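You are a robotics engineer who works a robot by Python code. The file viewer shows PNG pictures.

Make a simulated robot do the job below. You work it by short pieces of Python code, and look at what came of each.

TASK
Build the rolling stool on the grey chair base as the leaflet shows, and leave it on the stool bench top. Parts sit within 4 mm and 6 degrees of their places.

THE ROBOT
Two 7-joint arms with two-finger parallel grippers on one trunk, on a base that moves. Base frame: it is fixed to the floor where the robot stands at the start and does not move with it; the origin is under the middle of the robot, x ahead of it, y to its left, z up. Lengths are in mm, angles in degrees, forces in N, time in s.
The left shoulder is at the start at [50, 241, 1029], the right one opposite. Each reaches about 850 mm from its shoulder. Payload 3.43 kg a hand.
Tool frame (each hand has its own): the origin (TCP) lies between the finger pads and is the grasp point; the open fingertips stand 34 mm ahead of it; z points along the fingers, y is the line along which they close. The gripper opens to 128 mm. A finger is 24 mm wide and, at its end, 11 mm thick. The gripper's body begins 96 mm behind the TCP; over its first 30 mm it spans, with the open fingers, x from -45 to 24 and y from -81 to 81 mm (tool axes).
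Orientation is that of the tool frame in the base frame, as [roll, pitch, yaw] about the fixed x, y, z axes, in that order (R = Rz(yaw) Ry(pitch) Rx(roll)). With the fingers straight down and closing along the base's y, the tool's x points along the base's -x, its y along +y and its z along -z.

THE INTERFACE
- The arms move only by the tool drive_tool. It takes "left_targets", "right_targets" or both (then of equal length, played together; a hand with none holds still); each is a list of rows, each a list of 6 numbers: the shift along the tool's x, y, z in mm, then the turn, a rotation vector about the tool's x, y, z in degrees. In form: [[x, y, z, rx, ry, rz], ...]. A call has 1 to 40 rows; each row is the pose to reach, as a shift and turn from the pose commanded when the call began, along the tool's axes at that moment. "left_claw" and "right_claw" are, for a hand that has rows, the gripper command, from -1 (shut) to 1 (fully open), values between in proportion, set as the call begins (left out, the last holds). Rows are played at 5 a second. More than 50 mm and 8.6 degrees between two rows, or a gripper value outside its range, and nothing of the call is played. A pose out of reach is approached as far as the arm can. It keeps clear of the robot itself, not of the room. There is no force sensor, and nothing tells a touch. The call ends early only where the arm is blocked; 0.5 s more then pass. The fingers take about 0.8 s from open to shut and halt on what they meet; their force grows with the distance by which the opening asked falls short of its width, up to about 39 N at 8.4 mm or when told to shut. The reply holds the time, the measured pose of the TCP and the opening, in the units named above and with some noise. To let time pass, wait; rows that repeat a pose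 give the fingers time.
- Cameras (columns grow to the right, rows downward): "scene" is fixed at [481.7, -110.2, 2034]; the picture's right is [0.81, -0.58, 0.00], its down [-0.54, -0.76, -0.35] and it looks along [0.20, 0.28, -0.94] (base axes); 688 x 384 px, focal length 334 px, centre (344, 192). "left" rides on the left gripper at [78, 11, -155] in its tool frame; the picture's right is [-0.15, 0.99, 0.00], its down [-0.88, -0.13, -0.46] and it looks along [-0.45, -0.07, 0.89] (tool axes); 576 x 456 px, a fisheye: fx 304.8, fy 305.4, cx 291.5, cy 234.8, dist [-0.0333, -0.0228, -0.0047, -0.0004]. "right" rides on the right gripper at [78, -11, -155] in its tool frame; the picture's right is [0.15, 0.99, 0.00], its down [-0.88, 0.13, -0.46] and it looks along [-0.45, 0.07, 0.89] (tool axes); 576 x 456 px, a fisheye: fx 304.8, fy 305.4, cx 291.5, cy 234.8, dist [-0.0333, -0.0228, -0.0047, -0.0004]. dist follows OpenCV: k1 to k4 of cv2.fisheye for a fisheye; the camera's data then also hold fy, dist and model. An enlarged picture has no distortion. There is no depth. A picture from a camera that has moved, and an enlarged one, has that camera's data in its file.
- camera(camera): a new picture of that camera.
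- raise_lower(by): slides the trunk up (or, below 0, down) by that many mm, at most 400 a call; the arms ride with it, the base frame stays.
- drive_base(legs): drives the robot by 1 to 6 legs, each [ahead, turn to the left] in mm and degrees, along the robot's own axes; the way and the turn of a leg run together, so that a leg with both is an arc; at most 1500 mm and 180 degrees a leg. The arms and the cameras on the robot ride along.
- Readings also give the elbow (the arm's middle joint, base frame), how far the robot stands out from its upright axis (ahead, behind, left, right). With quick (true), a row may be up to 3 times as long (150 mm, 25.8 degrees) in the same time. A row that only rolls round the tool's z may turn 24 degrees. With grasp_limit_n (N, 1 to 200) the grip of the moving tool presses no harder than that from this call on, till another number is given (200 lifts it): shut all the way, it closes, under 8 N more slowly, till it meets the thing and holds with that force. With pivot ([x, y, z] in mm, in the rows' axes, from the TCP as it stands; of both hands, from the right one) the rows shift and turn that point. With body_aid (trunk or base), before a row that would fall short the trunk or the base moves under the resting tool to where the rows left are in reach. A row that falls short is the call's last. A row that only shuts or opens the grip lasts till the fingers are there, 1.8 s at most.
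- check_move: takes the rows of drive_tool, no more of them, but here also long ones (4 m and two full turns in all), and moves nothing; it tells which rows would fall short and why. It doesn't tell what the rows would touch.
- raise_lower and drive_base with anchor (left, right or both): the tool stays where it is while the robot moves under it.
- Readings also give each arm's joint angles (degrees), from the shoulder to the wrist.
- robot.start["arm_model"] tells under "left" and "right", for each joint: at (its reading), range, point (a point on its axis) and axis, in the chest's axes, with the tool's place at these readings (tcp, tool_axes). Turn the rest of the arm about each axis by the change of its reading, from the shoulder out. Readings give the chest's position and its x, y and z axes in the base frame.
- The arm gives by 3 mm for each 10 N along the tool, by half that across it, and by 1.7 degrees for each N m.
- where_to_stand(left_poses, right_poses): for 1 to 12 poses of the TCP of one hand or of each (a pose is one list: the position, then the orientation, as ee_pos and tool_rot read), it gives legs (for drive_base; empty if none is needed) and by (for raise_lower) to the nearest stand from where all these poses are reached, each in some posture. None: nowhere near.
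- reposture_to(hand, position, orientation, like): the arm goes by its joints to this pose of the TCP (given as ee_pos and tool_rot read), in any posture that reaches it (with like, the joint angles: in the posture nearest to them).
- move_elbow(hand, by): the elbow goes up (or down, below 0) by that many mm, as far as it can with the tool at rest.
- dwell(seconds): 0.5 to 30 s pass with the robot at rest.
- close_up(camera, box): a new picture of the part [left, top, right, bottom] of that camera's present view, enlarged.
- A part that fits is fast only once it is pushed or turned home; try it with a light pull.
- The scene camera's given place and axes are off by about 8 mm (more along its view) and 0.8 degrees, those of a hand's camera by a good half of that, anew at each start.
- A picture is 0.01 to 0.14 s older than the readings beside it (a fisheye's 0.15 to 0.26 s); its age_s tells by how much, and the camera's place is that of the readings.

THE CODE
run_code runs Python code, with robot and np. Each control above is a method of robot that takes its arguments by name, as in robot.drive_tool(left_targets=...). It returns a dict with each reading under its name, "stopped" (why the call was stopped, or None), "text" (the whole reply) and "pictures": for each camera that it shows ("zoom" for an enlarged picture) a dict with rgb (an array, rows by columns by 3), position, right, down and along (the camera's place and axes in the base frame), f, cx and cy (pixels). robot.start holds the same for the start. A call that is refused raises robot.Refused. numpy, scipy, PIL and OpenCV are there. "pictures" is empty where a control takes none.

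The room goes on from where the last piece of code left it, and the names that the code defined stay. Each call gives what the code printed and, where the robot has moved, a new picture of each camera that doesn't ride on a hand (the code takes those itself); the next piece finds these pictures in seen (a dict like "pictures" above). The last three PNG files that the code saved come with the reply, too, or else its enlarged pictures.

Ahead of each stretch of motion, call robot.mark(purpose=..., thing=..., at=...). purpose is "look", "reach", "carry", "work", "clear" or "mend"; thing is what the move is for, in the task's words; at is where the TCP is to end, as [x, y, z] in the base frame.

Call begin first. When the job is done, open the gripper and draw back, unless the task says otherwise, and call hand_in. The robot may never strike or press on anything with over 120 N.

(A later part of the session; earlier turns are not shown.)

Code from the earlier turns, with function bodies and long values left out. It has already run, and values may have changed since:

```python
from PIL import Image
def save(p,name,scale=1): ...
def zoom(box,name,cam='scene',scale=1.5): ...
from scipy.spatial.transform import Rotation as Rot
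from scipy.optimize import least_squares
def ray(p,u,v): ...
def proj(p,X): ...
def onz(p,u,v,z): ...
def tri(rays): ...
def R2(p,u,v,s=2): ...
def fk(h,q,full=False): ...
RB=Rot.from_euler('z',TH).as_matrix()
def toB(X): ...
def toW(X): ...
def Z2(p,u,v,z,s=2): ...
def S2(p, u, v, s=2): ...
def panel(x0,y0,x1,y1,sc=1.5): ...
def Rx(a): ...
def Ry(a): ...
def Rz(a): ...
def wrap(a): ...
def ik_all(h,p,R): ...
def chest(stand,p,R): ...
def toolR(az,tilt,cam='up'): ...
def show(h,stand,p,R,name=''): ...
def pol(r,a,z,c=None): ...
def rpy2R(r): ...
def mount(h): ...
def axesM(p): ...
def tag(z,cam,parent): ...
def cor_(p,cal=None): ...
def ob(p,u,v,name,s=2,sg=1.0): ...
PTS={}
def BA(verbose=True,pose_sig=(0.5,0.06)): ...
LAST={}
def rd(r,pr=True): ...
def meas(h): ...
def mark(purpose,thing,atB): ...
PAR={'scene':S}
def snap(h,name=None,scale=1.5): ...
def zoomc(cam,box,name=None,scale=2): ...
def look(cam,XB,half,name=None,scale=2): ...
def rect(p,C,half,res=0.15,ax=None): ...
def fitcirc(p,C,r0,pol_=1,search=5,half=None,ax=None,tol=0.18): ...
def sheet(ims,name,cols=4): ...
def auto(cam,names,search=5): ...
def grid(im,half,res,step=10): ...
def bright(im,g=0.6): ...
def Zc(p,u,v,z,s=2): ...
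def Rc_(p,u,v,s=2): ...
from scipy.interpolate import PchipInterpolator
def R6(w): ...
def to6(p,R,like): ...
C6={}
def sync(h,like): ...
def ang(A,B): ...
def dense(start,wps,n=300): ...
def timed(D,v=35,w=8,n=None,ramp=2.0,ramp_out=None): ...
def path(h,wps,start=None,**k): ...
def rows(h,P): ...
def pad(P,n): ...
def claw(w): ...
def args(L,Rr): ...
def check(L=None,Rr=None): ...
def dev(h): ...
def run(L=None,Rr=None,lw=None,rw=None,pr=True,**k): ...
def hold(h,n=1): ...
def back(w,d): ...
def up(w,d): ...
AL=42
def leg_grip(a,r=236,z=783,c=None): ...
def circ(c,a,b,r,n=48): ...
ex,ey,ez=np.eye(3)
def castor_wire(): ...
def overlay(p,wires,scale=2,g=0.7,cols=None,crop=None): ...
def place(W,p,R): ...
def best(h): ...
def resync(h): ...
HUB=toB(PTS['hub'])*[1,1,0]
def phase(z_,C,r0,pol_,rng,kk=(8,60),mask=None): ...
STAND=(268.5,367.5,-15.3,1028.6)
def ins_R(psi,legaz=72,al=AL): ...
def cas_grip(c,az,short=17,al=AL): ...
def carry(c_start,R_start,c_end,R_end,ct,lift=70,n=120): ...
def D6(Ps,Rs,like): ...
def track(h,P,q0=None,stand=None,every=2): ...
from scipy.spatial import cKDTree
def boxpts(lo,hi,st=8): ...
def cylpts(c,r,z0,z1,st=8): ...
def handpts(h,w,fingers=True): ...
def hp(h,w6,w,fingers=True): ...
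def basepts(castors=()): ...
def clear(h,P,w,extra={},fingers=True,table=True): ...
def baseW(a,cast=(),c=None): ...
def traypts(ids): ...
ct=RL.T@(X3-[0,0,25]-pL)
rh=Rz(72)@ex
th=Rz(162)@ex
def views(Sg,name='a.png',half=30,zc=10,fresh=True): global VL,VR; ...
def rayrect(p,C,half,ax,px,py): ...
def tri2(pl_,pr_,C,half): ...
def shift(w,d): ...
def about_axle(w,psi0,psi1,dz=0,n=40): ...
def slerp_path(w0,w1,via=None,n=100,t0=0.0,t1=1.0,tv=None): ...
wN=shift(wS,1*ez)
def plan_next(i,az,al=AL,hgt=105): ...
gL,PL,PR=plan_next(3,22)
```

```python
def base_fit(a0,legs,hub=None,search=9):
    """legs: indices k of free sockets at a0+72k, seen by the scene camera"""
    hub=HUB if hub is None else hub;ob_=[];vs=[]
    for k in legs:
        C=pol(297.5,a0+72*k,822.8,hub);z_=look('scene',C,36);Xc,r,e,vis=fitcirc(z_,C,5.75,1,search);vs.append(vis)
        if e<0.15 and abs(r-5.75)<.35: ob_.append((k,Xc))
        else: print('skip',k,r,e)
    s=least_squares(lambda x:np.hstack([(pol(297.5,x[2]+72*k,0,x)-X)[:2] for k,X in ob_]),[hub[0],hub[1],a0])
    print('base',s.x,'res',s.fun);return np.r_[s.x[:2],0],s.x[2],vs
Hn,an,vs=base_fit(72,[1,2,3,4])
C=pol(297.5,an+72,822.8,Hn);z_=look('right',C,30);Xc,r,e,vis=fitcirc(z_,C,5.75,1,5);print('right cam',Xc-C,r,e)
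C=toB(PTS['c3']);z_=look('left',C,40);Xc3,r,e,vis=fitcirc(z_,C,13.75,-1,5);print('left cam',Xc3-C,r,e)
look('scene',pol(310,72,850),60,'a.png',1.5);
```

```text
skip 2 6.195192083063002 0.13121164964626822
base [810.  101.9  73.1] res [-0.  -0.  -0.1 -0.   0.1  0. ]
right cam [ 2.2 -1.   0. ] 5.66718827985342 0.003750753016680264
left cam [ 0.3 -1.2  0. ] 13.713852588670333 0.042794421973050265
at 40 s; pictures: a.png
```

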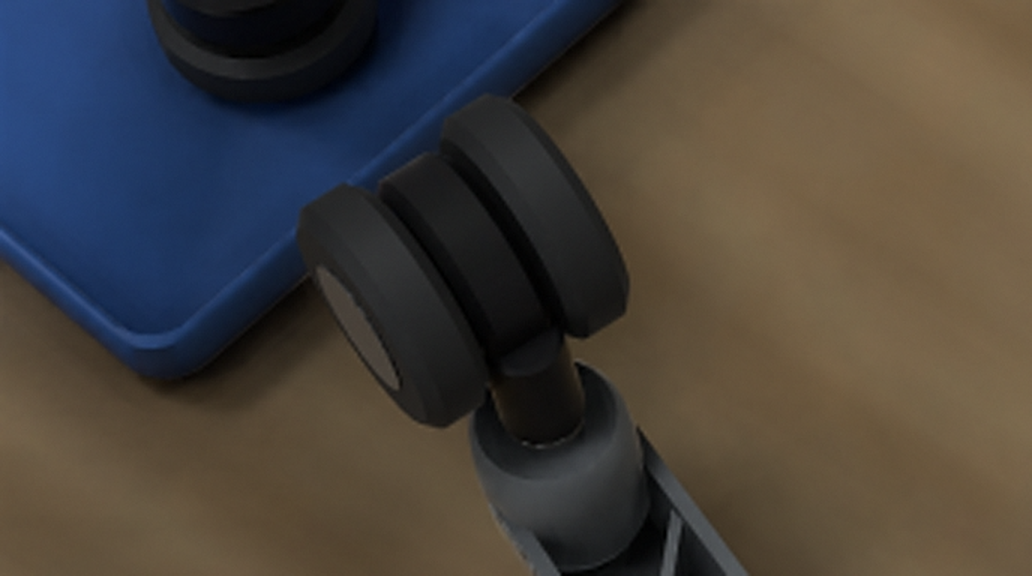

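```python
def swing_D(w0,hub0,a0,hub1,a1,n=100):
    out=[]
    for t in np.linspace(0,1,n):
        da=(a1-a0)*t;w=w0.copy();w[:3]=hub0+(hub1-hub0)*t+Rz(da)@(w0[:3]-hub0);w[3]+=da;out.append(w)
    return np.array(out)
def grab_and_swing(Hn,an,gL,nm):
    g=leg_grip(an+72,c=Hn);mark('reach','chair base leg',g[:3])
    run(Rr=path('right',[g],v=25),pr=False);run(Rr=hold('right'),rw=0,pr=False)
    PR=timed(swing_D(C6['right'],Hn,an+72,HUB,72),v=30,w=7)
    PL=path('left',[up(back(gL,6),35),gL],v=22);PL=np.vstack([hold('left',max(6,len(PR)-len(PL)+1)),PL])
    n=len(PL);PRp=pad(PR,n)
    print('gap',[round(cKDTree(baseW(b[3],range(4,5))).query(hp('left',a,66))[0].min()) for a,b in zip(PL,PRp)])
    return PL,PR
resync('left');resync('right')
gL=cas_grip((Xc3+toB(PTS['c3']))/2,22)
PL,PR=grab_and_swing(Hn,an,gL,'second')
check(PL,PR)
```

```text
gap [42, 49, 76, 109, 141, 177, 166, 132, 97, 66, 44, 34, 33, 33]
left hand would fall short: row 13, 14 (row 13: joint 1, 2 at its end (1 is at the shoulder); short by 4.0 mm and 0.0 degrees; another posture of the arm reaches the last pose; with body_aid the robot looks for a place from which the rows are in reach)
at 42 s; pictures: scene
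```

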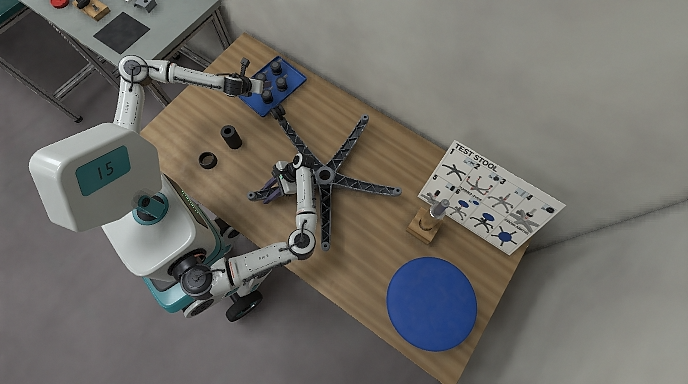

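```python
def q_to_world(h,q,stand=None):
    u,v,hd,zc=stand or STAND;p,R,pts,_=fk(h,q,True);M=Rz(hd);o=np.array([u,v,zc])
    return M@p+o,M@R,pts@M.T+o
def sols(h,w,stand=None): return ik_all(h,*chest(stand or STAND,w[:3],R6(w)))
tgt=up(back(gL,15),105)
Q,EL,PS,mg=sols('left',tgt);k=(Q[:,5]<0)&(Q[:,1]<90)&(PS>80)&(PS<110)
for q,ps,m in zip(Q[k],PS[k],mg[k]): print(ps,np.round(q).astype(int).tolist(),round(m))
qt=Q[k][np.argmin(np.abs(PS[k]-96))];q0=np.array(LAST['left_joint angles'])
for t in np.linspace(0,1,9):
    p,R,pts=q_to_world('left',q0+(qt-q0)*t);H=p+handpts('left',64)@R.T;print(round(t,2),p,'low',H[:,2].min().round(),'elbow',pts[3].round(),'wrist',pts[5].round())
```

```text
81.0 [84, 48, -77, 93, 45, -91, -102] 24
84.0 [87, 48, -81, 93, 47, -90, -100] 25
87.0 [90, 48, -86, 93, 49, -88, -98] 27
90.0 [93, 48, -90, 93, 51, -86, -97] 29
93.0 [96, 48, -95, 93, 53, -85, -96] 30
96.0 [100, 48, -99, 93, 54, -83, -94] 32
99.0 [103, 48, -104, 93, 56, -81, -93] 34
102.0 [106, 47, -108, 93, 58, -79, -92] 36
105.0 [109, 46, -112, 93, 60, -77, -91] 35
108.0 [112, 45, -116, 93, 62, -75, -90] 31
0.0 [962.9 545.  873.5] low 840.0 elbow [ 641.  715. 1139.] wrist [ 815.  487. 1048.]
0.12 [962.4 728.1 947.4] low 916.0 elbow [ 579.  781. 1168.] wrist [ 821.  616. 1099.]
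0.25 [910.9 867.4 956.5] low 923.0 elbow [ 518.  836. 1154.] wrist [ 796.  730. 1110.]
0.38 [859.8 932.5 901.8] low 864.0 elbow [ 479.  871. 1106.] wrist [ 770.  801. 1076.]
0.5 [843.9 915.8 822.8] low 782.0 elbow [ 475.  882. 1045.] wrist [ 767.  812. 1020.]
0.62 [865.1 834.9 766.5] low 725.0 elbow [506. 869. 995.] wrist [788. 764. 978.]
0.75 [903.  724.3 758.9] low 717.0 elbow [560. 835. 977.] wrist [815. 677. 973.]
0.88 [937.8 620.1 799.4] low 759.0 elbow [ 615.  789. 1000.] wrist [ 827.  576. 1003.]
1.0 [962.8 547.9 876.8] low 843.0 elbow [ 649.  739. 1062.] wrist [ 816.  489. 1052.]
at 42 s; pictures: none, as the robot has not moved
```

```python
mark('work','turn the chair base to the next socket',PR[-1][:3])
run(Rr=PR)
def poseW(w): return [float(x) for x in toW(w[:3])],[float(x) for x in Rot.from_matrix(RB@R6(w)).as_euler('xyz',degrees=True)]
mark('reach','second castor',gL[:3])
p_,o_=poseW(tgt)
try:
    r=robot.reposture_to(hand='left',position=p_,orientation=o_,like=[90,48,-86,93,49,-88,-98]);rd(r);print(r['text'][:300])
except robot.Refused as e: print('refused',e)
```

```text
t 45.0 chest z 1029.4
   left [960.6 547.  876.6] dev [-0.2  0.1  1.2] [ 0.1 -0.1 -0.1] w 63.7 q [-60, 139, 50, 94, 67, -68, -86] elb [ 636.  719. 1141.]
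   right [883.2 325.9 784.2] dev [-0.2  0.4  1.2] [ 0.1 -0.1 -0.9] w 37.5 q [81, 1, -89, 42, 121, -56, 121] elb [554.  55. 982.]
t 50.8 stop None stand [270.  364.6] -15.3 chest [ 266.5  367.4 1027. ]
   left [961.9 547.9 877.2] w 63.7 q [89, 48, -84, 93, 48, -89, -99]
   right [882.5 325.1 785.4] w 37.7 q [82, 1, -90, 42, 122, -55, 121]
clock: 50.8
left_ee_pos: [726.8, 835.0, 877.2]
left_tool_rot: [-180.0, -42.1, 41.4]
left_grip_width: 63.7
left_joint angles: [89.1, 47.5, -84.2, 92.7, 48.0, -88.8, -99.1]
left_elbow: [372.8, 910.7, 1024.3]
right_ee_pos: [725.5, 598.5, 785.4]
right_tool_rot: [179.9, -45.1, 90.6]
right_grip_width: 37.
at 51 s; pictures: scene
```

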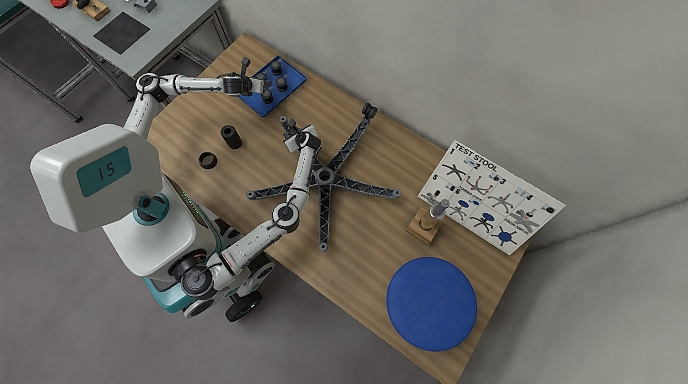

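```python
snap('left');C6['left']=tgt.copy();resync('left')
for i in (1,2,4,3):
    C=toB(PTS[f'c{i}']);z_=look('left',C,40);Xc,r,e,vis=fitcirc(z_,C,13.75,-1,5);print(i,Xc-C,round(r,2),round(e,2))
gL=cas_grip((Xc+Xc3+C)/3,22)
PL=path('left',[up(back(gL,6),35),gL],v=25);check(PL)
run(PL);run(hold('left'),lw=0)
def inhand(C,name='a.png',az=-10):
    global ct
    snap('left');z_=look('left',C+[15,0,-15],50);Xc,r,e,_=fitcirc(z_,C,13.75,-1,8)
    Image.fromarray(overlay(z_,place(castor_wire(),Xc-[0,0,25],Rz(az)),1.5)).save(name)
    pL=toB(PAR['left']['tool'][0]);RL=RB.T@PAR['left']['tool'][1]
    # slide along the ray to where the cap has its true size
    o=toB(cor_(z_)['position']);Xs=o+(Xc-o)*13.75/r
    ct=RL.T@(Xs-[0,0,25]-pL);print('cap',Xc-C,'r',round(r,2),round(e,2),'centre in tool',ct)
inhand(C)
```

```text
1 [-0.6 -0.9  0. ] 13.75 0.05
2 [-0.6 -0.4  0. ] 13.79 0.06
4 [-0.4 -0.6  0. ] 13.78 0.05
3 [-0.4 -1.2  0. ] 13.72 0.05
every row is in reach
t 52.6 chest z 1027.0
   left [973.9 549.2 760.6] dev [ 2.1 -2.3 -0. ] [0.  0.  0.1] w 63.7 q [77, 46, -88, 88, 39, -78, -93] elb [653. 731. 980.]
   right [882.5 325.1 785.4] dev [-0.9 -0.5  2.4] [ 0.1 -0.1 -0.8] w 37.7 q [82, 1, -90, 42, 122, -55, 121] elb [553.  55. 984.]
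t 53.7 chest z 1027.0
   left [971.8 551.2 761.3] dev [-0.  -0.3  0.7] [-0.  -0.1  0. ] w 48.7 q [77, 46, -88, 88, 39, -77, -93] elb [646. 731. 980.]
   right [882.5 325.1 785.3] dev [-0.9 -0.5  2.3] [ 0.1 -0.1 -0.8] w 37.7 q [82, 1, -90, 42, 122, -55, 121] elb [553.  55. 984.]
cap [-0.2 -1.6  0. ] r 13.76 0.05 centre in tool [-0.1  0.  16. ]
at 54 s; pictures: scene, a.png
```

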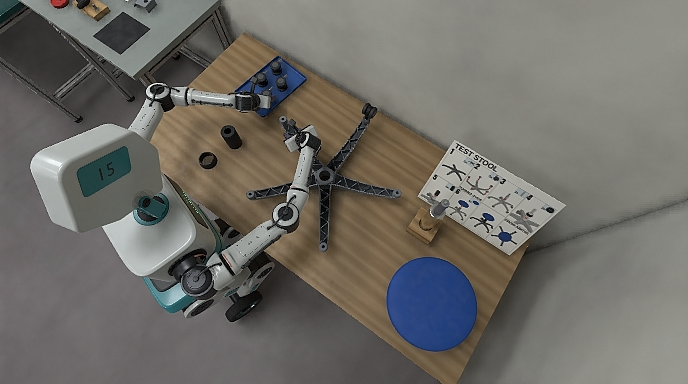

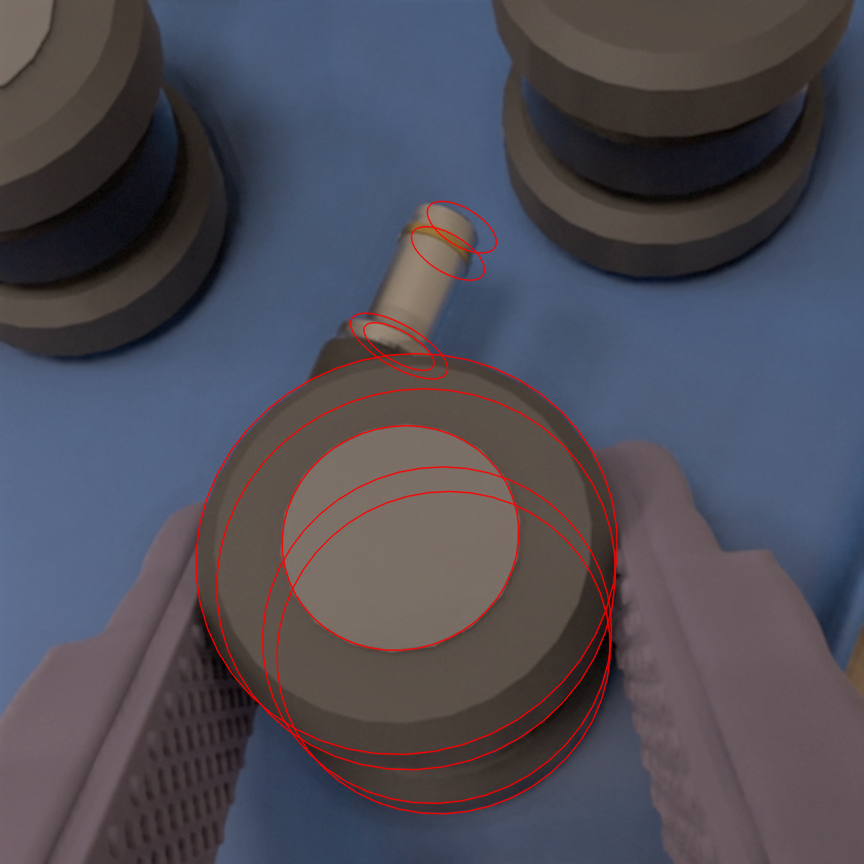

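```python
def socket_now():
    snap('right');pR,RR=toB(PAR['right']['tool'][0]),RB.T@PAR['right']['tool'][1]
    C=pol(297.5,72,822.8);z_=look('right',C,30);Xc,r,e,vis=fitcirc(z_,C,5.75,1,6)
    o=toB(cor_(z_)['position']);print('socket',Xc,round(r,2),round(e,2));return Xc+[0,0,1]
def plan_carry(Sg,psi,gap=10,rest=()):
    R_s=R6(C6['left']);c_s=C6['left'][:3]+R_s@ct
    Cc,Rs=carry(c_s,R_s,Sg+20*rh+(53+gap)*ez,ins_R(psi),ct,lift=85)
    PL=timed(D6([c-R@ct for c,R in zip(Cc,Rs)],Rs,C6['left']))
    ex_={'right':hp('right',C6['right'],38),'base':baseW(72)}
    if len(rest): ex_['tray']=traypts(rest)
    clear('left',PL,49,ex_);print(len(PL));check(PL);return PL
Sg=socket_now();PSI0=71.5
PL=plan_carry(Sg,PSI0,10,[1,2,4]);track('left',PL,every=3)
```

```text
socket [901.  383.9 822.8] 5.74 0.02
left {'sleeve': (13, 13), 'ring': (144, 15), 'lift': (674, 22), 'right': (85, 22), 'base': (23, 22), 'tray': (37, 0), 'bench': (16, 0)}
23
every row is in reach
0 [79, 47, -89, 89, 40, -78, -93] psi 90.0 jump 2
3 [82, 52, -89, 100, 33, -80, -101] psi 90.0 jump 5
6 [79, 57, -89, 112, 17, -77, -113] psi 90.0 jump 5
9 [75, 60, -89, 119, 3, -71, -126] psi 90.0 jump 5
12 [72, 63, -88, 122, -8, -58, -140] psi 90.0 jump 5
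15 [73, 68, -90, 120, -18, -39, -151] psi 93.0 jump 7
18 [78, 70, -95, 113, -32, -16, -154] psi 96.0 jump 8
21 [61, 69, -71, 105, -54, 10, -152] psi 87.0 jump 19
22 [61, 68, -71, 104, -51, 11, -156] psi 87.0 jump 5
at 54 s; pictures: scene, 189_zoom.png
```

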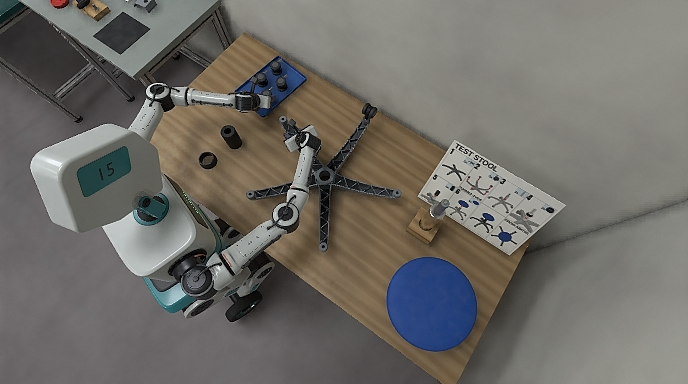

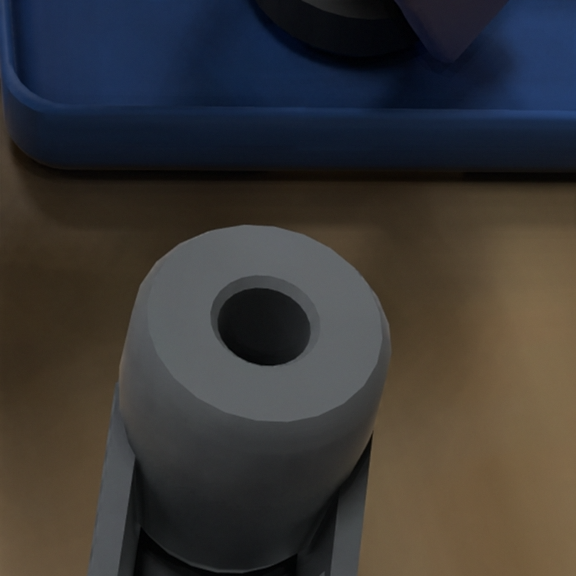

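```python
def carry(c_start,R_start,c_end,R_end,ct,lift=85,n=120):
    rv=Rot.from_matrix(R_end@R_start.T).as_rotvec();t=np.linspace(0,1,n)
    Cc=PchipInterpolator([0,.2,.5,.75,1],np.array([c_start,c_start+[-8,0,75],np.r_[c_start[:2]*.55+c_end[:2]*.45+[8,0],900],np.r_[c_start[:2]*.18+c_end[:2]*.82+[6,0],912],c_end]))(t)
    k=np.clip((t-.1)/.88,0,1);return Cc,[Rot.from_rotvec(rv*x).as_matrix()@R_start for x in k]
PL=plan_carry(Sg,PSI0,10,[1,2,4])
w_in=shift(PL[-1],-19*ez);P2=timed(about_axle(w_in,PSI0,46,-6),w=6)
full=np.vstack([PL,w_in,P2,shift(P2[-1],-18*ez)]);print(len(full));check(full);track('left',full,every=2);
```

```text
left {'sleeve': (24, 13), 'ring': (156, 22), 'lift': (674, 22), 'right': (85, 22), 'base': (23, 22), 'tray': (37, 0), 'bench': (17, 0)}
23
every row is in reach
32
every row is in reach
0 [79, 47, -89, 89, 40, -78, -93] psi 90.0 jump 2
2 [83, 50, -89, 96, 39, -81, -97] psi 90.0 jump 5
4 [82, 54, -89, 105, 29, -80, -105] psi 90.0 jump 5
6 [81, 57, -89, 111, 19, -78, -114] psi 90.0 jump 5
8 [80, 59, -89, 116, 11, -73, -123] psi 90.0 jump 5
10 [77, 61, -89, 118, 2, -65, -133] psi 90.0 jump 5
12 [73, 64, -87, 120, -6, -55, -142] psi 90.0 jump 6
14 [69, 67, -84, 119, -12, -42, -151] psi 90.0 jump 6
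16 [74, 70, -89, 117, -18, -28, -156] psi 93.0 jump 8
18 [80, 71, -96, 113, -30, -14, -154] psi 96.0 jump 8
20 [67, 70, -78, 107, -58, 4, -142] psi 90.0 jump 17
22 [61, 68, -71, 104, -51, 11, -156] psi 87.0 jump 3
24 [53, 67, -63, 103, -59, 13, -152] psi 84.0 jump 5
26 [59, 67, -66, 105, -87, 17, -129] psi 84.0 jump 14
28 [65, 66, -70, 107, -104, 25, -117] psi 84.0 jump 7
30 [67, 66, -71, 108, -110, 29, -114] psi 84.0 jump 1
31 [64, 65, -70, 108, -112, 27, -114] psi 84.0 jump 4
at 54 s; pictures: scene
```

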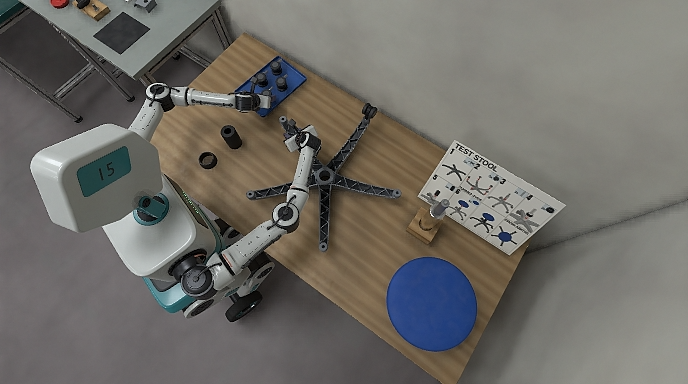

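```python
mark('carry','second castor',PL[-1][:3])
run(PL)
views(Sg,half=25,zc=10)
```

```text
t 58.9 chest z 1030.3
   left [900.2 416.4 890.2] dev [ 1.2  0.2 -0. ] [-0.1 -0.  -0.2] w 48.7 q [57, 67, -65, 103, -56, 14, -153] elb [568. 828. 962.]
   right [882.6 325.  785.4] dev [-0.8 -0.5  2.4] [ 0.1 -0.2 -0.8] w 37.7 q [82, 1, -90, 42, 122, -55, 120] elb [552.  55. 984.]
at 59 s; pictures: scene, a.png
```

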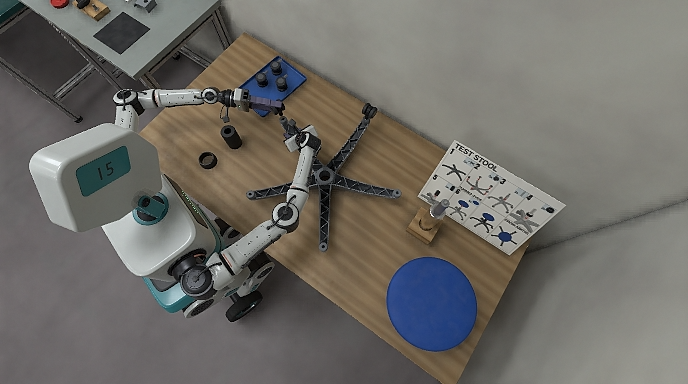

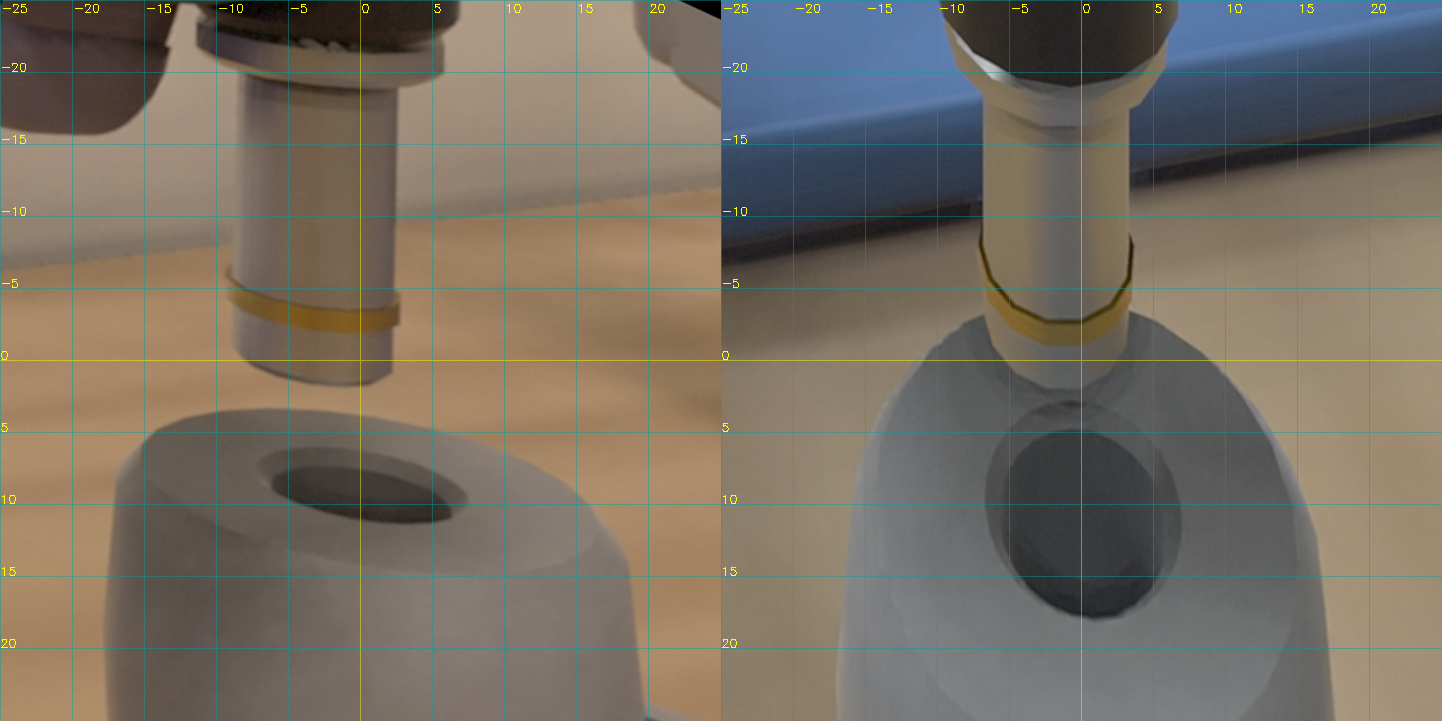

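```python
def offs(rl,rr,hl,hr,half=25,zc=10):
    Cv=Sg+[0,0,zc];ring=tri2(rl,rr,Cv,half);hole=tri2(hl,hr,Cv,half);d=hole[0]-ring[0]
    print('res',ring[1],hole[1],'radial %.2f tang %.2f tip above %.2f'%(d@rh,d@th,-d[2]-4.6));return d+[0,0,4.6]
d=offs((313,303),(1056,258),(363,485),(1084,510))
run(path('left',[shift(C6['left'],d+3*ez)],n=3))
views(Sg,half=25,zc=10)
```

```text
res [0.4, 0.4] [0.4, 0.4] radial -4.23 tang -1.50 tip above 8.59
t 59.7 chest z 1030.3
   left [898.9 412.7 884.9] dev [-0.2  1.   0.3] [-0.2 -0.2 -0. ] w 48.7 q [56, 66, -65, 102, -56, 13, -153] elb [568. 819. 959.]
   right [882.6 325.  785.3] dev [-0.8 -0.5  2.3] [ 0.1 -0.1 -0.8] w 37.7 q [82, 1, -90, 42, 122, -55, 120] elb [552.  55. 984.]
at 60 s; pictures: scene, a.png
```

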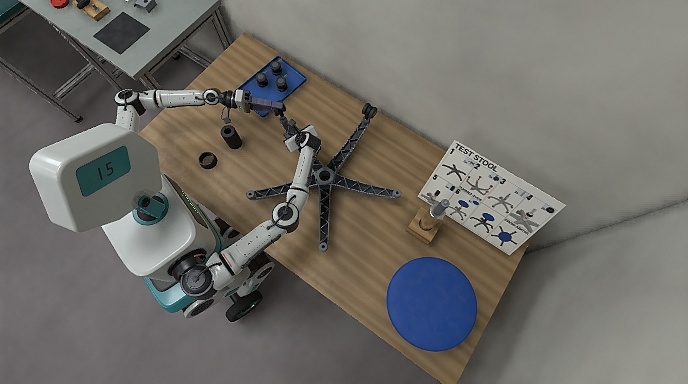

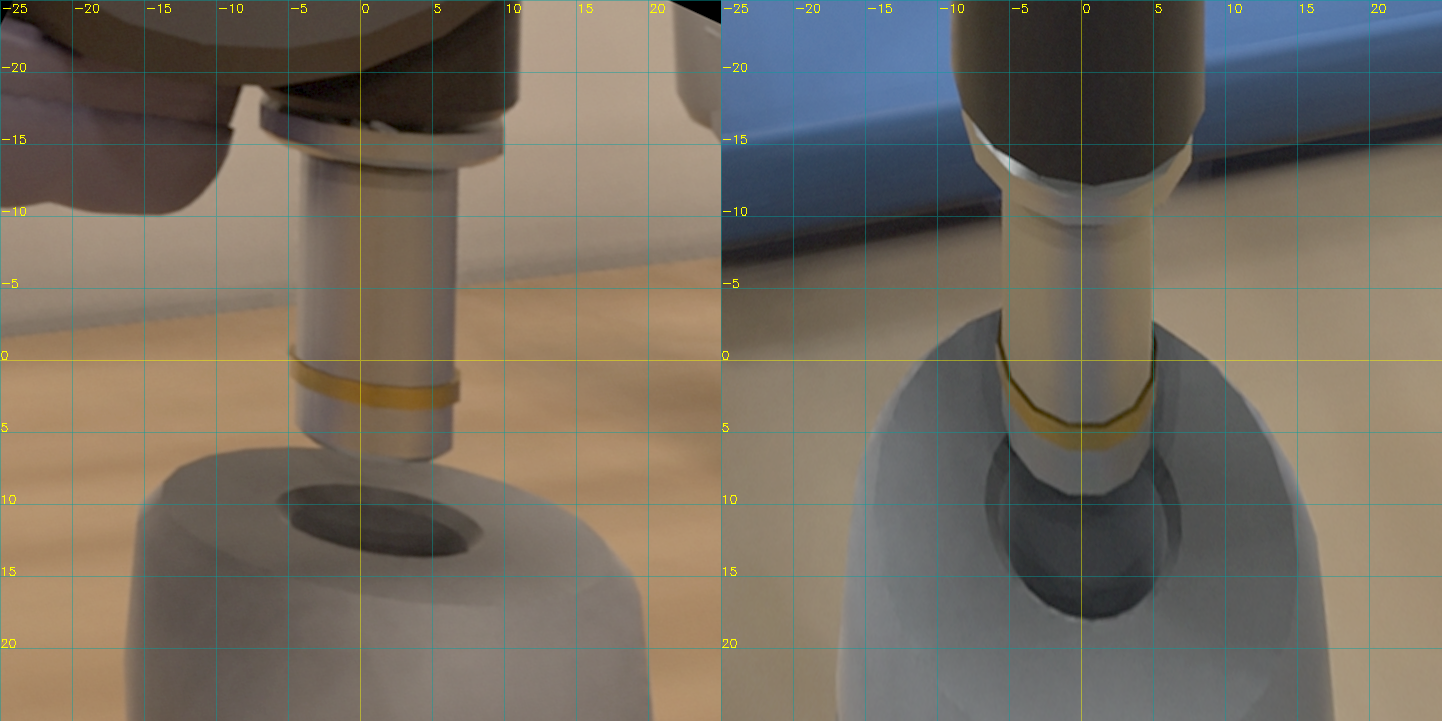

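```python
def enter(d,nm):
    w0=C6['left'];h=-d[2];lat=d*[1,1,0]
    mark('work',nm+' castor into its socket',shift(w0,-(h+19)*ez)[:3])
    run(np.array([shift(w0,lat-k*ez) for k in (h*.4,h*.85,h+1.3,h+3.5,h+6,h+8.5)]))
    views(Sg,half=25,zc=5)
d=offs((375,378),(1077,358),(380,520),(1084,510))
enter(d,'second')
```

```text
res [0.7, 0.7] [0.7, 0.7] radial -0.51 tang -0.40 tip above 5.38
t 61.2 chest z 1030.3
   left [899.3 411.8 873. ] dev [-0.   0.7  2.3] [-0.1 -0.  -0. ] w 48.7 q [53, 65, -63, 102, -55, 13, -156] elb [568. 821. 951.]
   right [882.5 325.1 785.3] dev [-0.9 -0.5  2.3] [ 0.1 -0.1 -0.8] w 37.7 q [82, 1, -90, 42, 122, -55, 120] elb [552.  55. 984.]
at 61 s; pictures: scene, a.png
```

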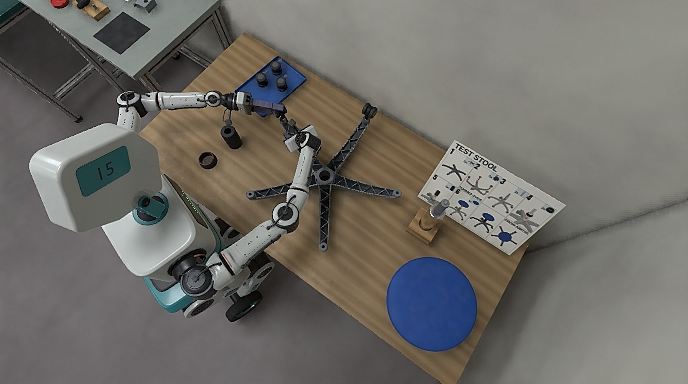

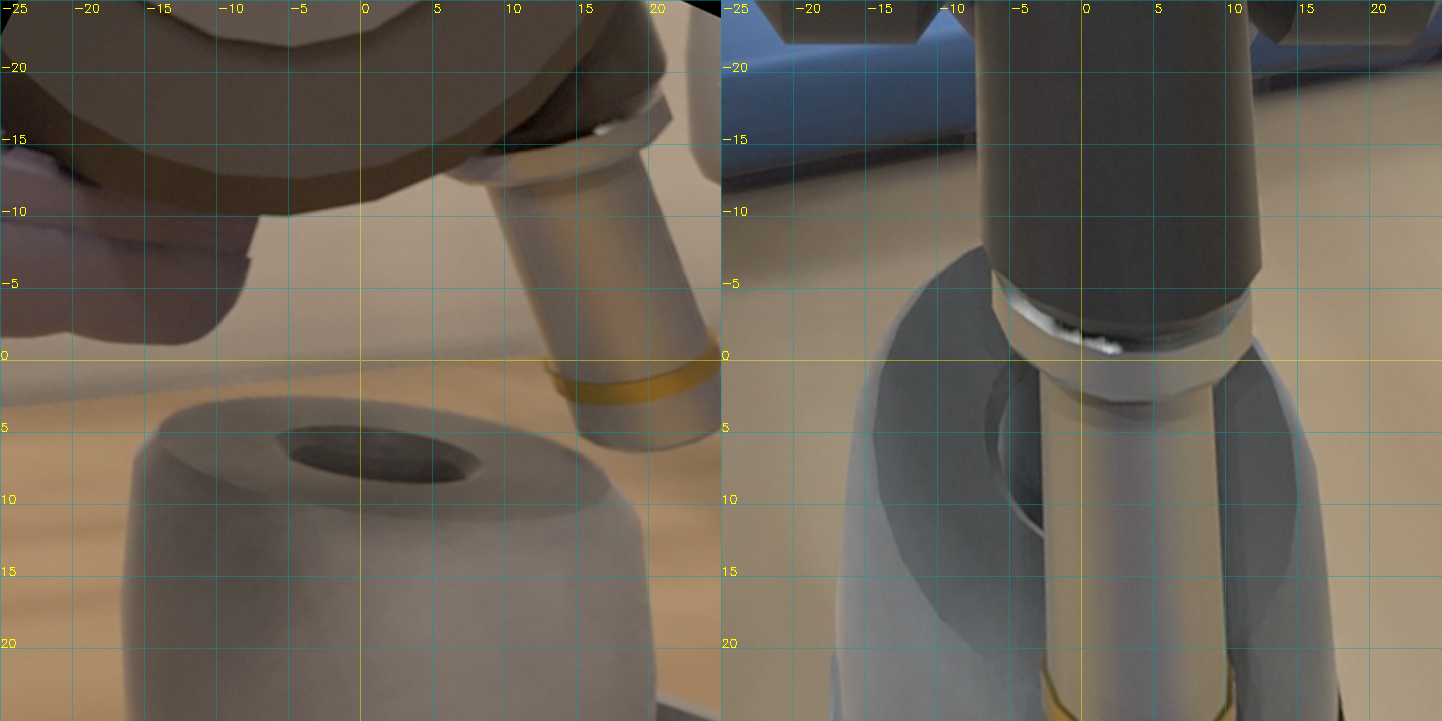

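```python
mark('mend','second castor',shift(C6['left'],11*ez)[:3])
w0=C6['left']
run(np.array([shift(w0,0.8*rh+k*ez) for k in (3,6,9,11,11,11)]))
views(Sg,half=25,zc=10)
print(PAR['left']['age_s'],VL['age_s'])
```

```text
t 62.5 chest z 1030.3
   left [900.  412.1 882.2] dev [0.4 0.2 0.5] [-0.1 -0.1 -0. ] w 48.7 q [56, 66, -65, 102, -56, 13, -153] elb [569. 825. 957.]
   right [882.6 325.  785.3] dev [-0.8 -0.5  2.3] [ 0.1 -0.2 -0.8] w 37.7 q [82, 1, -90, 42, 122, -55, 120] elb [552.  55. 984.]
0.222 0.222
at 63 s; pictures: scene, a.png
```

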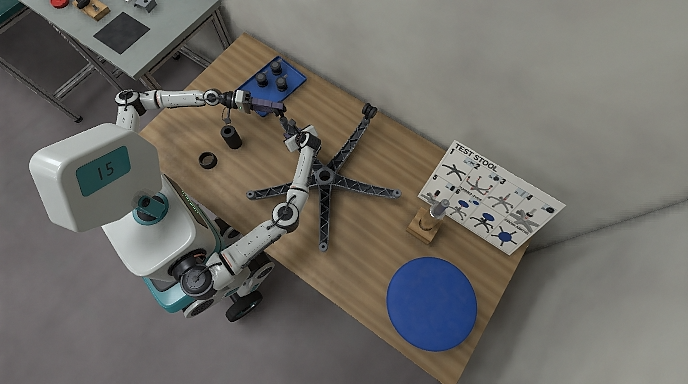

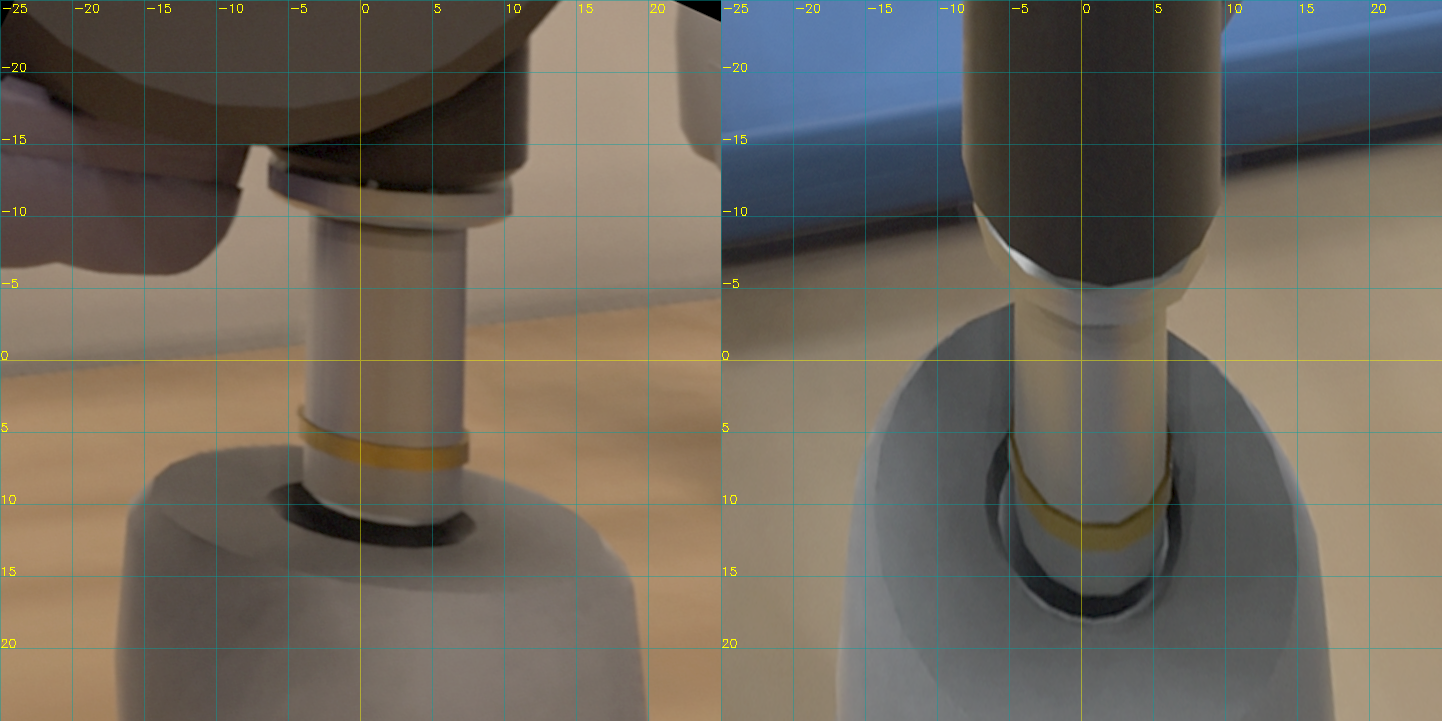

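```python
def enter(d,nm,bias=0.6):
    w0=C6['left'];h=-d[2];lat=d*[1,1,0]+bias*rh
    mark('work',nm+' castor into its socket',shift(w0,-(h+19)*ez)[:3])
    run(np.array([shift(w0,lat-k*ez) for k in (max(0,h-1.5)*.7,max(0,h-.7),h+.6,h+2,h+4,h+6.3,h+8.5)]))
    views(Sg,half=25,zc=5)
d=offs((384,438),(1090,455),(371,514),(1084,510))
enter(d,'second')
```

```text
res [0.3, 0.3] [0.4, 0.4] radial 1.11 tang 0.31 tip above 0.52
t 64.2 chest z 1030.3
   left [900.1 413.4 872.3] dev [ 0.3 -0.2 -0.4] [-0.1 -0.  -0. ] w 48.7 q [52, 65, -62, 102, -55, 13, -156] elb [565. 821. 949.]
   right [882.5 325.  785.3] dev [-0.9 -0.5  2.3] [ 0.1 -0.1 -0.8] w 37.7 q [82, 1, -90, 42, 122, -55, 120] elb [552.  55. 984.]
at 64 s; pictures: scene, a.png
```

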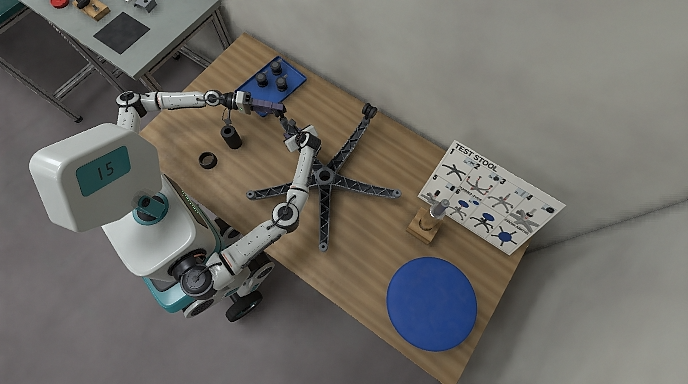

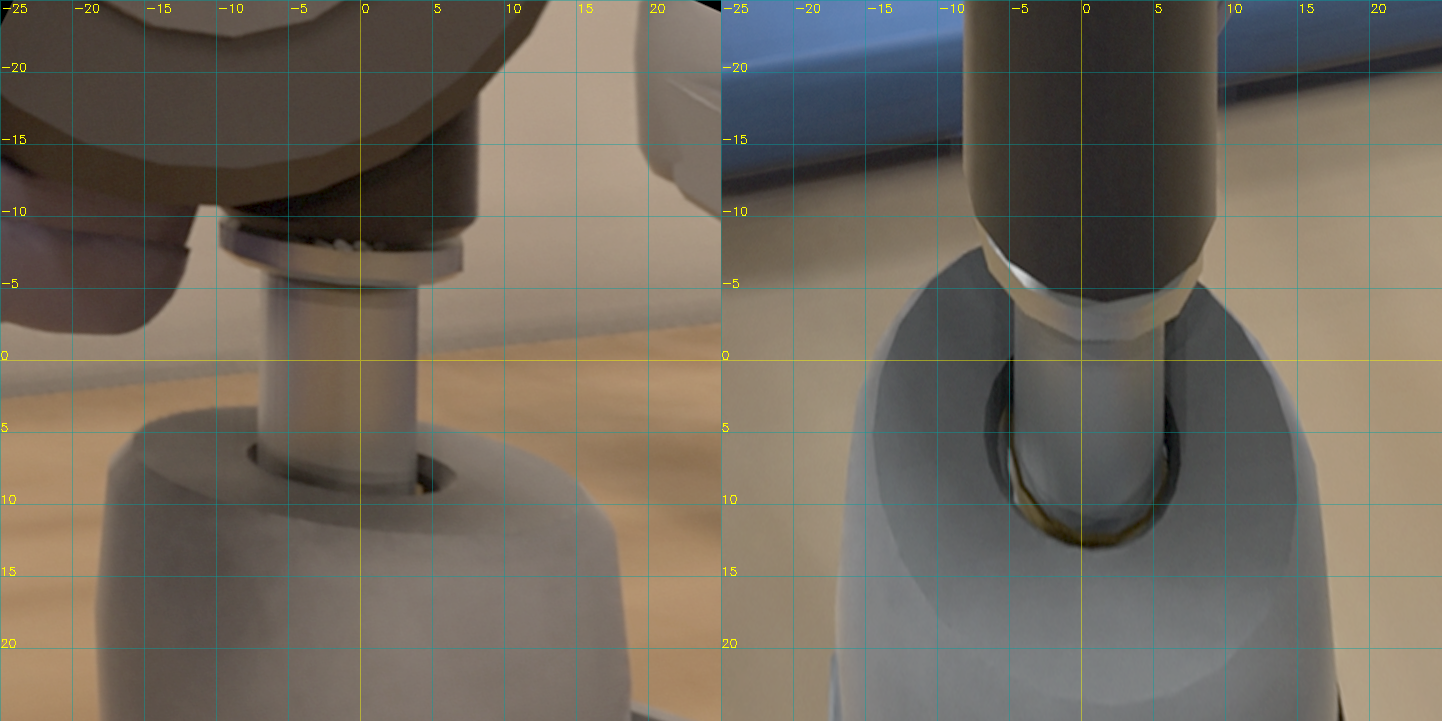

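```python
def press(psi):
    global wN
    P=timed(about_axle(shift(C6['left'],0*rh),psi,46,-7),w=6,ramp_out=0.5)
    P[:,:3]-=np.linspace(0,.6,len(P))[:,None]*rh
    wN=shift(P[-1],-5.3*ez)
    P=np.vstack([P]+[shift(wN,-k*ez) for k in (-1.5,2.5,6.5,10,13,13,13)])
    r=robot.check_move(**args(P,None));assert 'every row' in r['text'],r['text']
    run(P);views(Sg-[0,0,7],'a.png',half=25,zc=5)
def pull():
    run(np.array([shift(wN,k*ez) for k in (-7,-1,2.5,5,5,5)]));views(Sg+[0,0,2],'b.png',half=25,zc=5)
press(PSI0)
```

```text
t 66.9 chest z 1030.7
   left [900.4 412.8 856.7] dev [1.6 2.1 5.3] [-0.3 -0.3 -0.2] w 48.6 q [76, 65, -85, 107, -111, 23, -111] elb [ 584.  815. 1000.]
   right [884.  324.5 779.6] dev [ 0.6 -1.1 -3.4] [-0.2  0.4 -0.5] w 37.7 q [81, 1, -90, 41, 122, -56, 120] elb [555.  56. 981.]
at 67 s; pictures: scene, a.png
```

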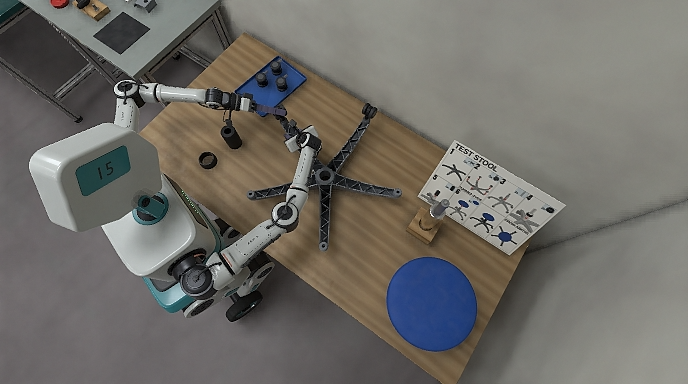

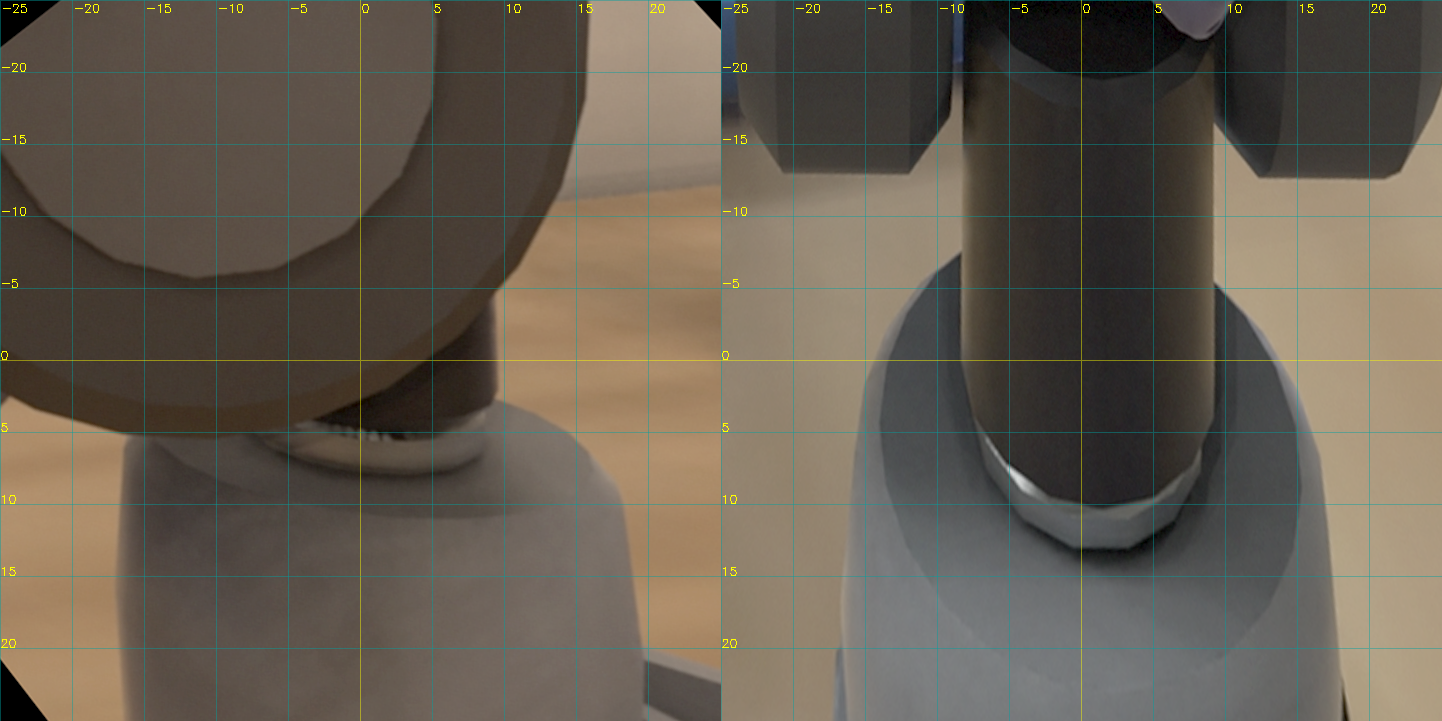

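```python
pull()
```

```text
t 68.3 chest z 1030.7
   left [900.9 412.2 866. ] dev [ 2.   1.5 -3.4] [-0.1 -0.3 -0.1] w 48.6 q [77, 65, -84, 107, -110, 24, -111] elb [589. 814. 999.]
   right [882.9 324.  784.7] dev [-0.5 -1.5  1.7] [ 0.4 -0.2 -0.7] w 37.7 q [82, 1, -90, 42, 123, -55, 120] elb [551.  55. 986.]
at 68 s; pictures: scene, b.png
```

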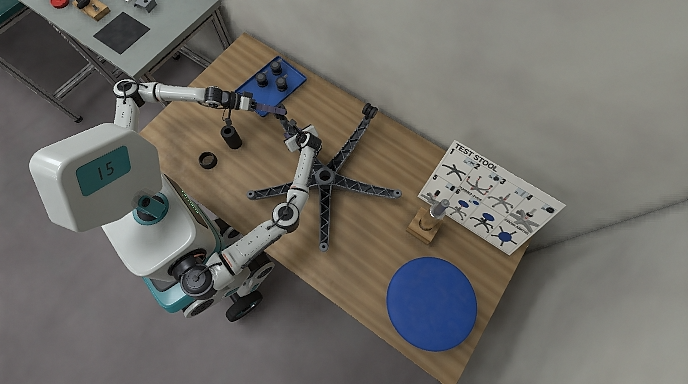

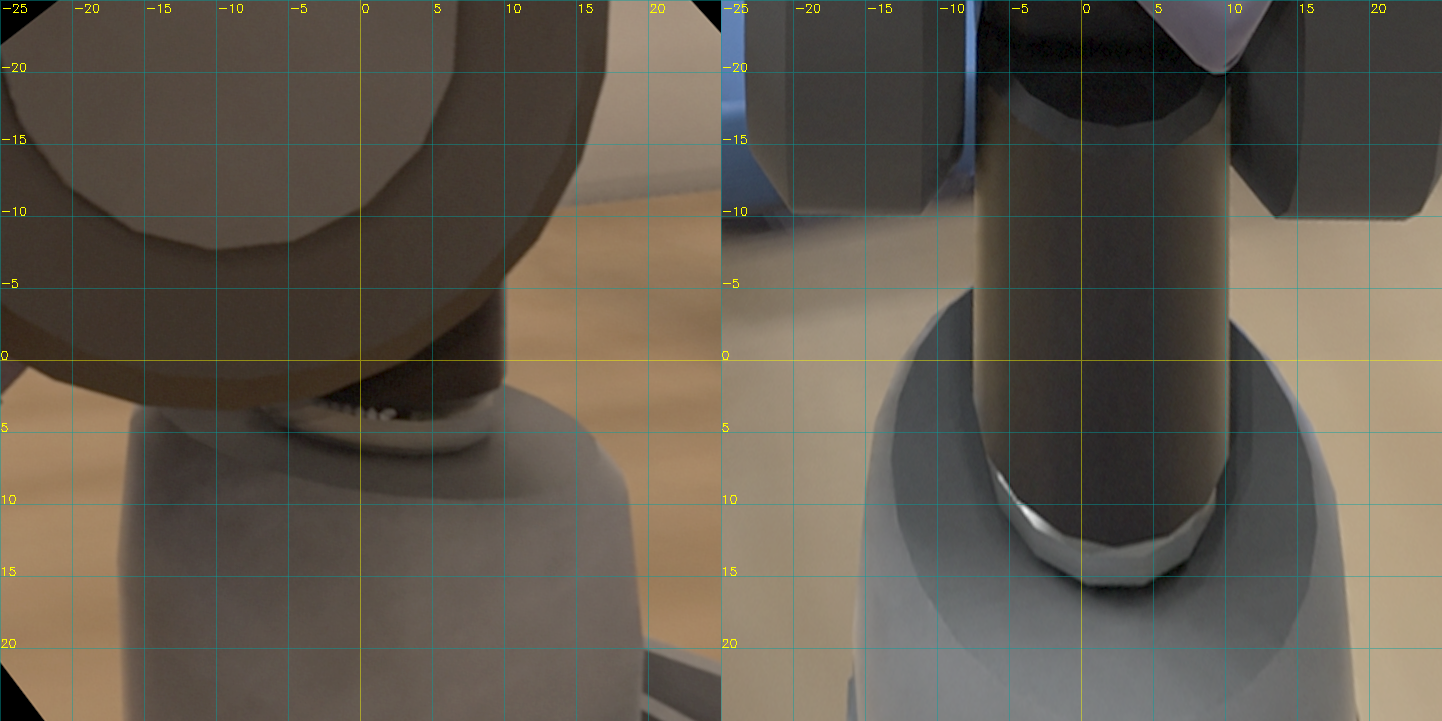

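```python
def go_next(i,az,rest,fitted,nm,hgt=55,al=AL,do=True):
    global gL
    C6l=C6['left'].copy();C6['left']=shift(wN,-1*ez)
    gL,PL,PR=plan_next(i,az,al,hgt);C6['left']=C6l
    clear('left',PL[6:],66,{'base':baseW(72,fitted),'tray':traypts(rest)});clear('right',PR[5:],60,{'base':baseW(72,fitted)})
    dn=path('left',[up(back(gL,6),30),gL],start=PL[-1],v=25)
    clear('left',dn,66,{'base':baseW(72,fitted),**({'tray':traypts([k for k in rest if k!=i])} if len(rest)>1 else {})})
    t=check(np.vstack([PL,dn]),PR)['text']
    if not do or 'every row' not in t: return
    mark('clear','castor',back(C6['left'],42)[:3])
    run(np.array([shift(wN,-1*ez)]),pr=False)
    run(hold('left'),hold('right'),lw=64,rw=60,pr=False)
    mark('reach',nm+' castor and the next leg',gL[:3])
    run(pad(PL,len(PL)+1),PR)
    snap('left','a.png');snap('right','b.png')
go_next(1,22,[1,2,4],[0,4],'third',do=False)
```

```text
left {'sleeve': (27, 0), 'ring': (157, 0), 'lift': (730, 0), 'base': (13, 0), 'tray': (22, 18), 'bench': (73, 18)}
right {'sleeve': (190, 3), 'ring': (266, 14), 'lift': (376, 8), 'base': (15, 0), 'bench': (76, 19)}
left {'sleeve': (131, 4), 'ring': (267, 4), 'lift': (800, 4), 'base': (77, 2), 'tray': (20, 4), 'bench': (7, 4)}
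left hand would fall short: row 12, 13, 14, 15, 16, 17, 18, 19, 20, 21, 22 (row 12: joint 5 at its end (1 is at the shoulder); short by 10.0 mm and 6.0 degrees; another posture of the arm reaches the last pose; with body_aid the robot looks for a place from which the rows are in reach)
at 68 s; pictures: scene
```

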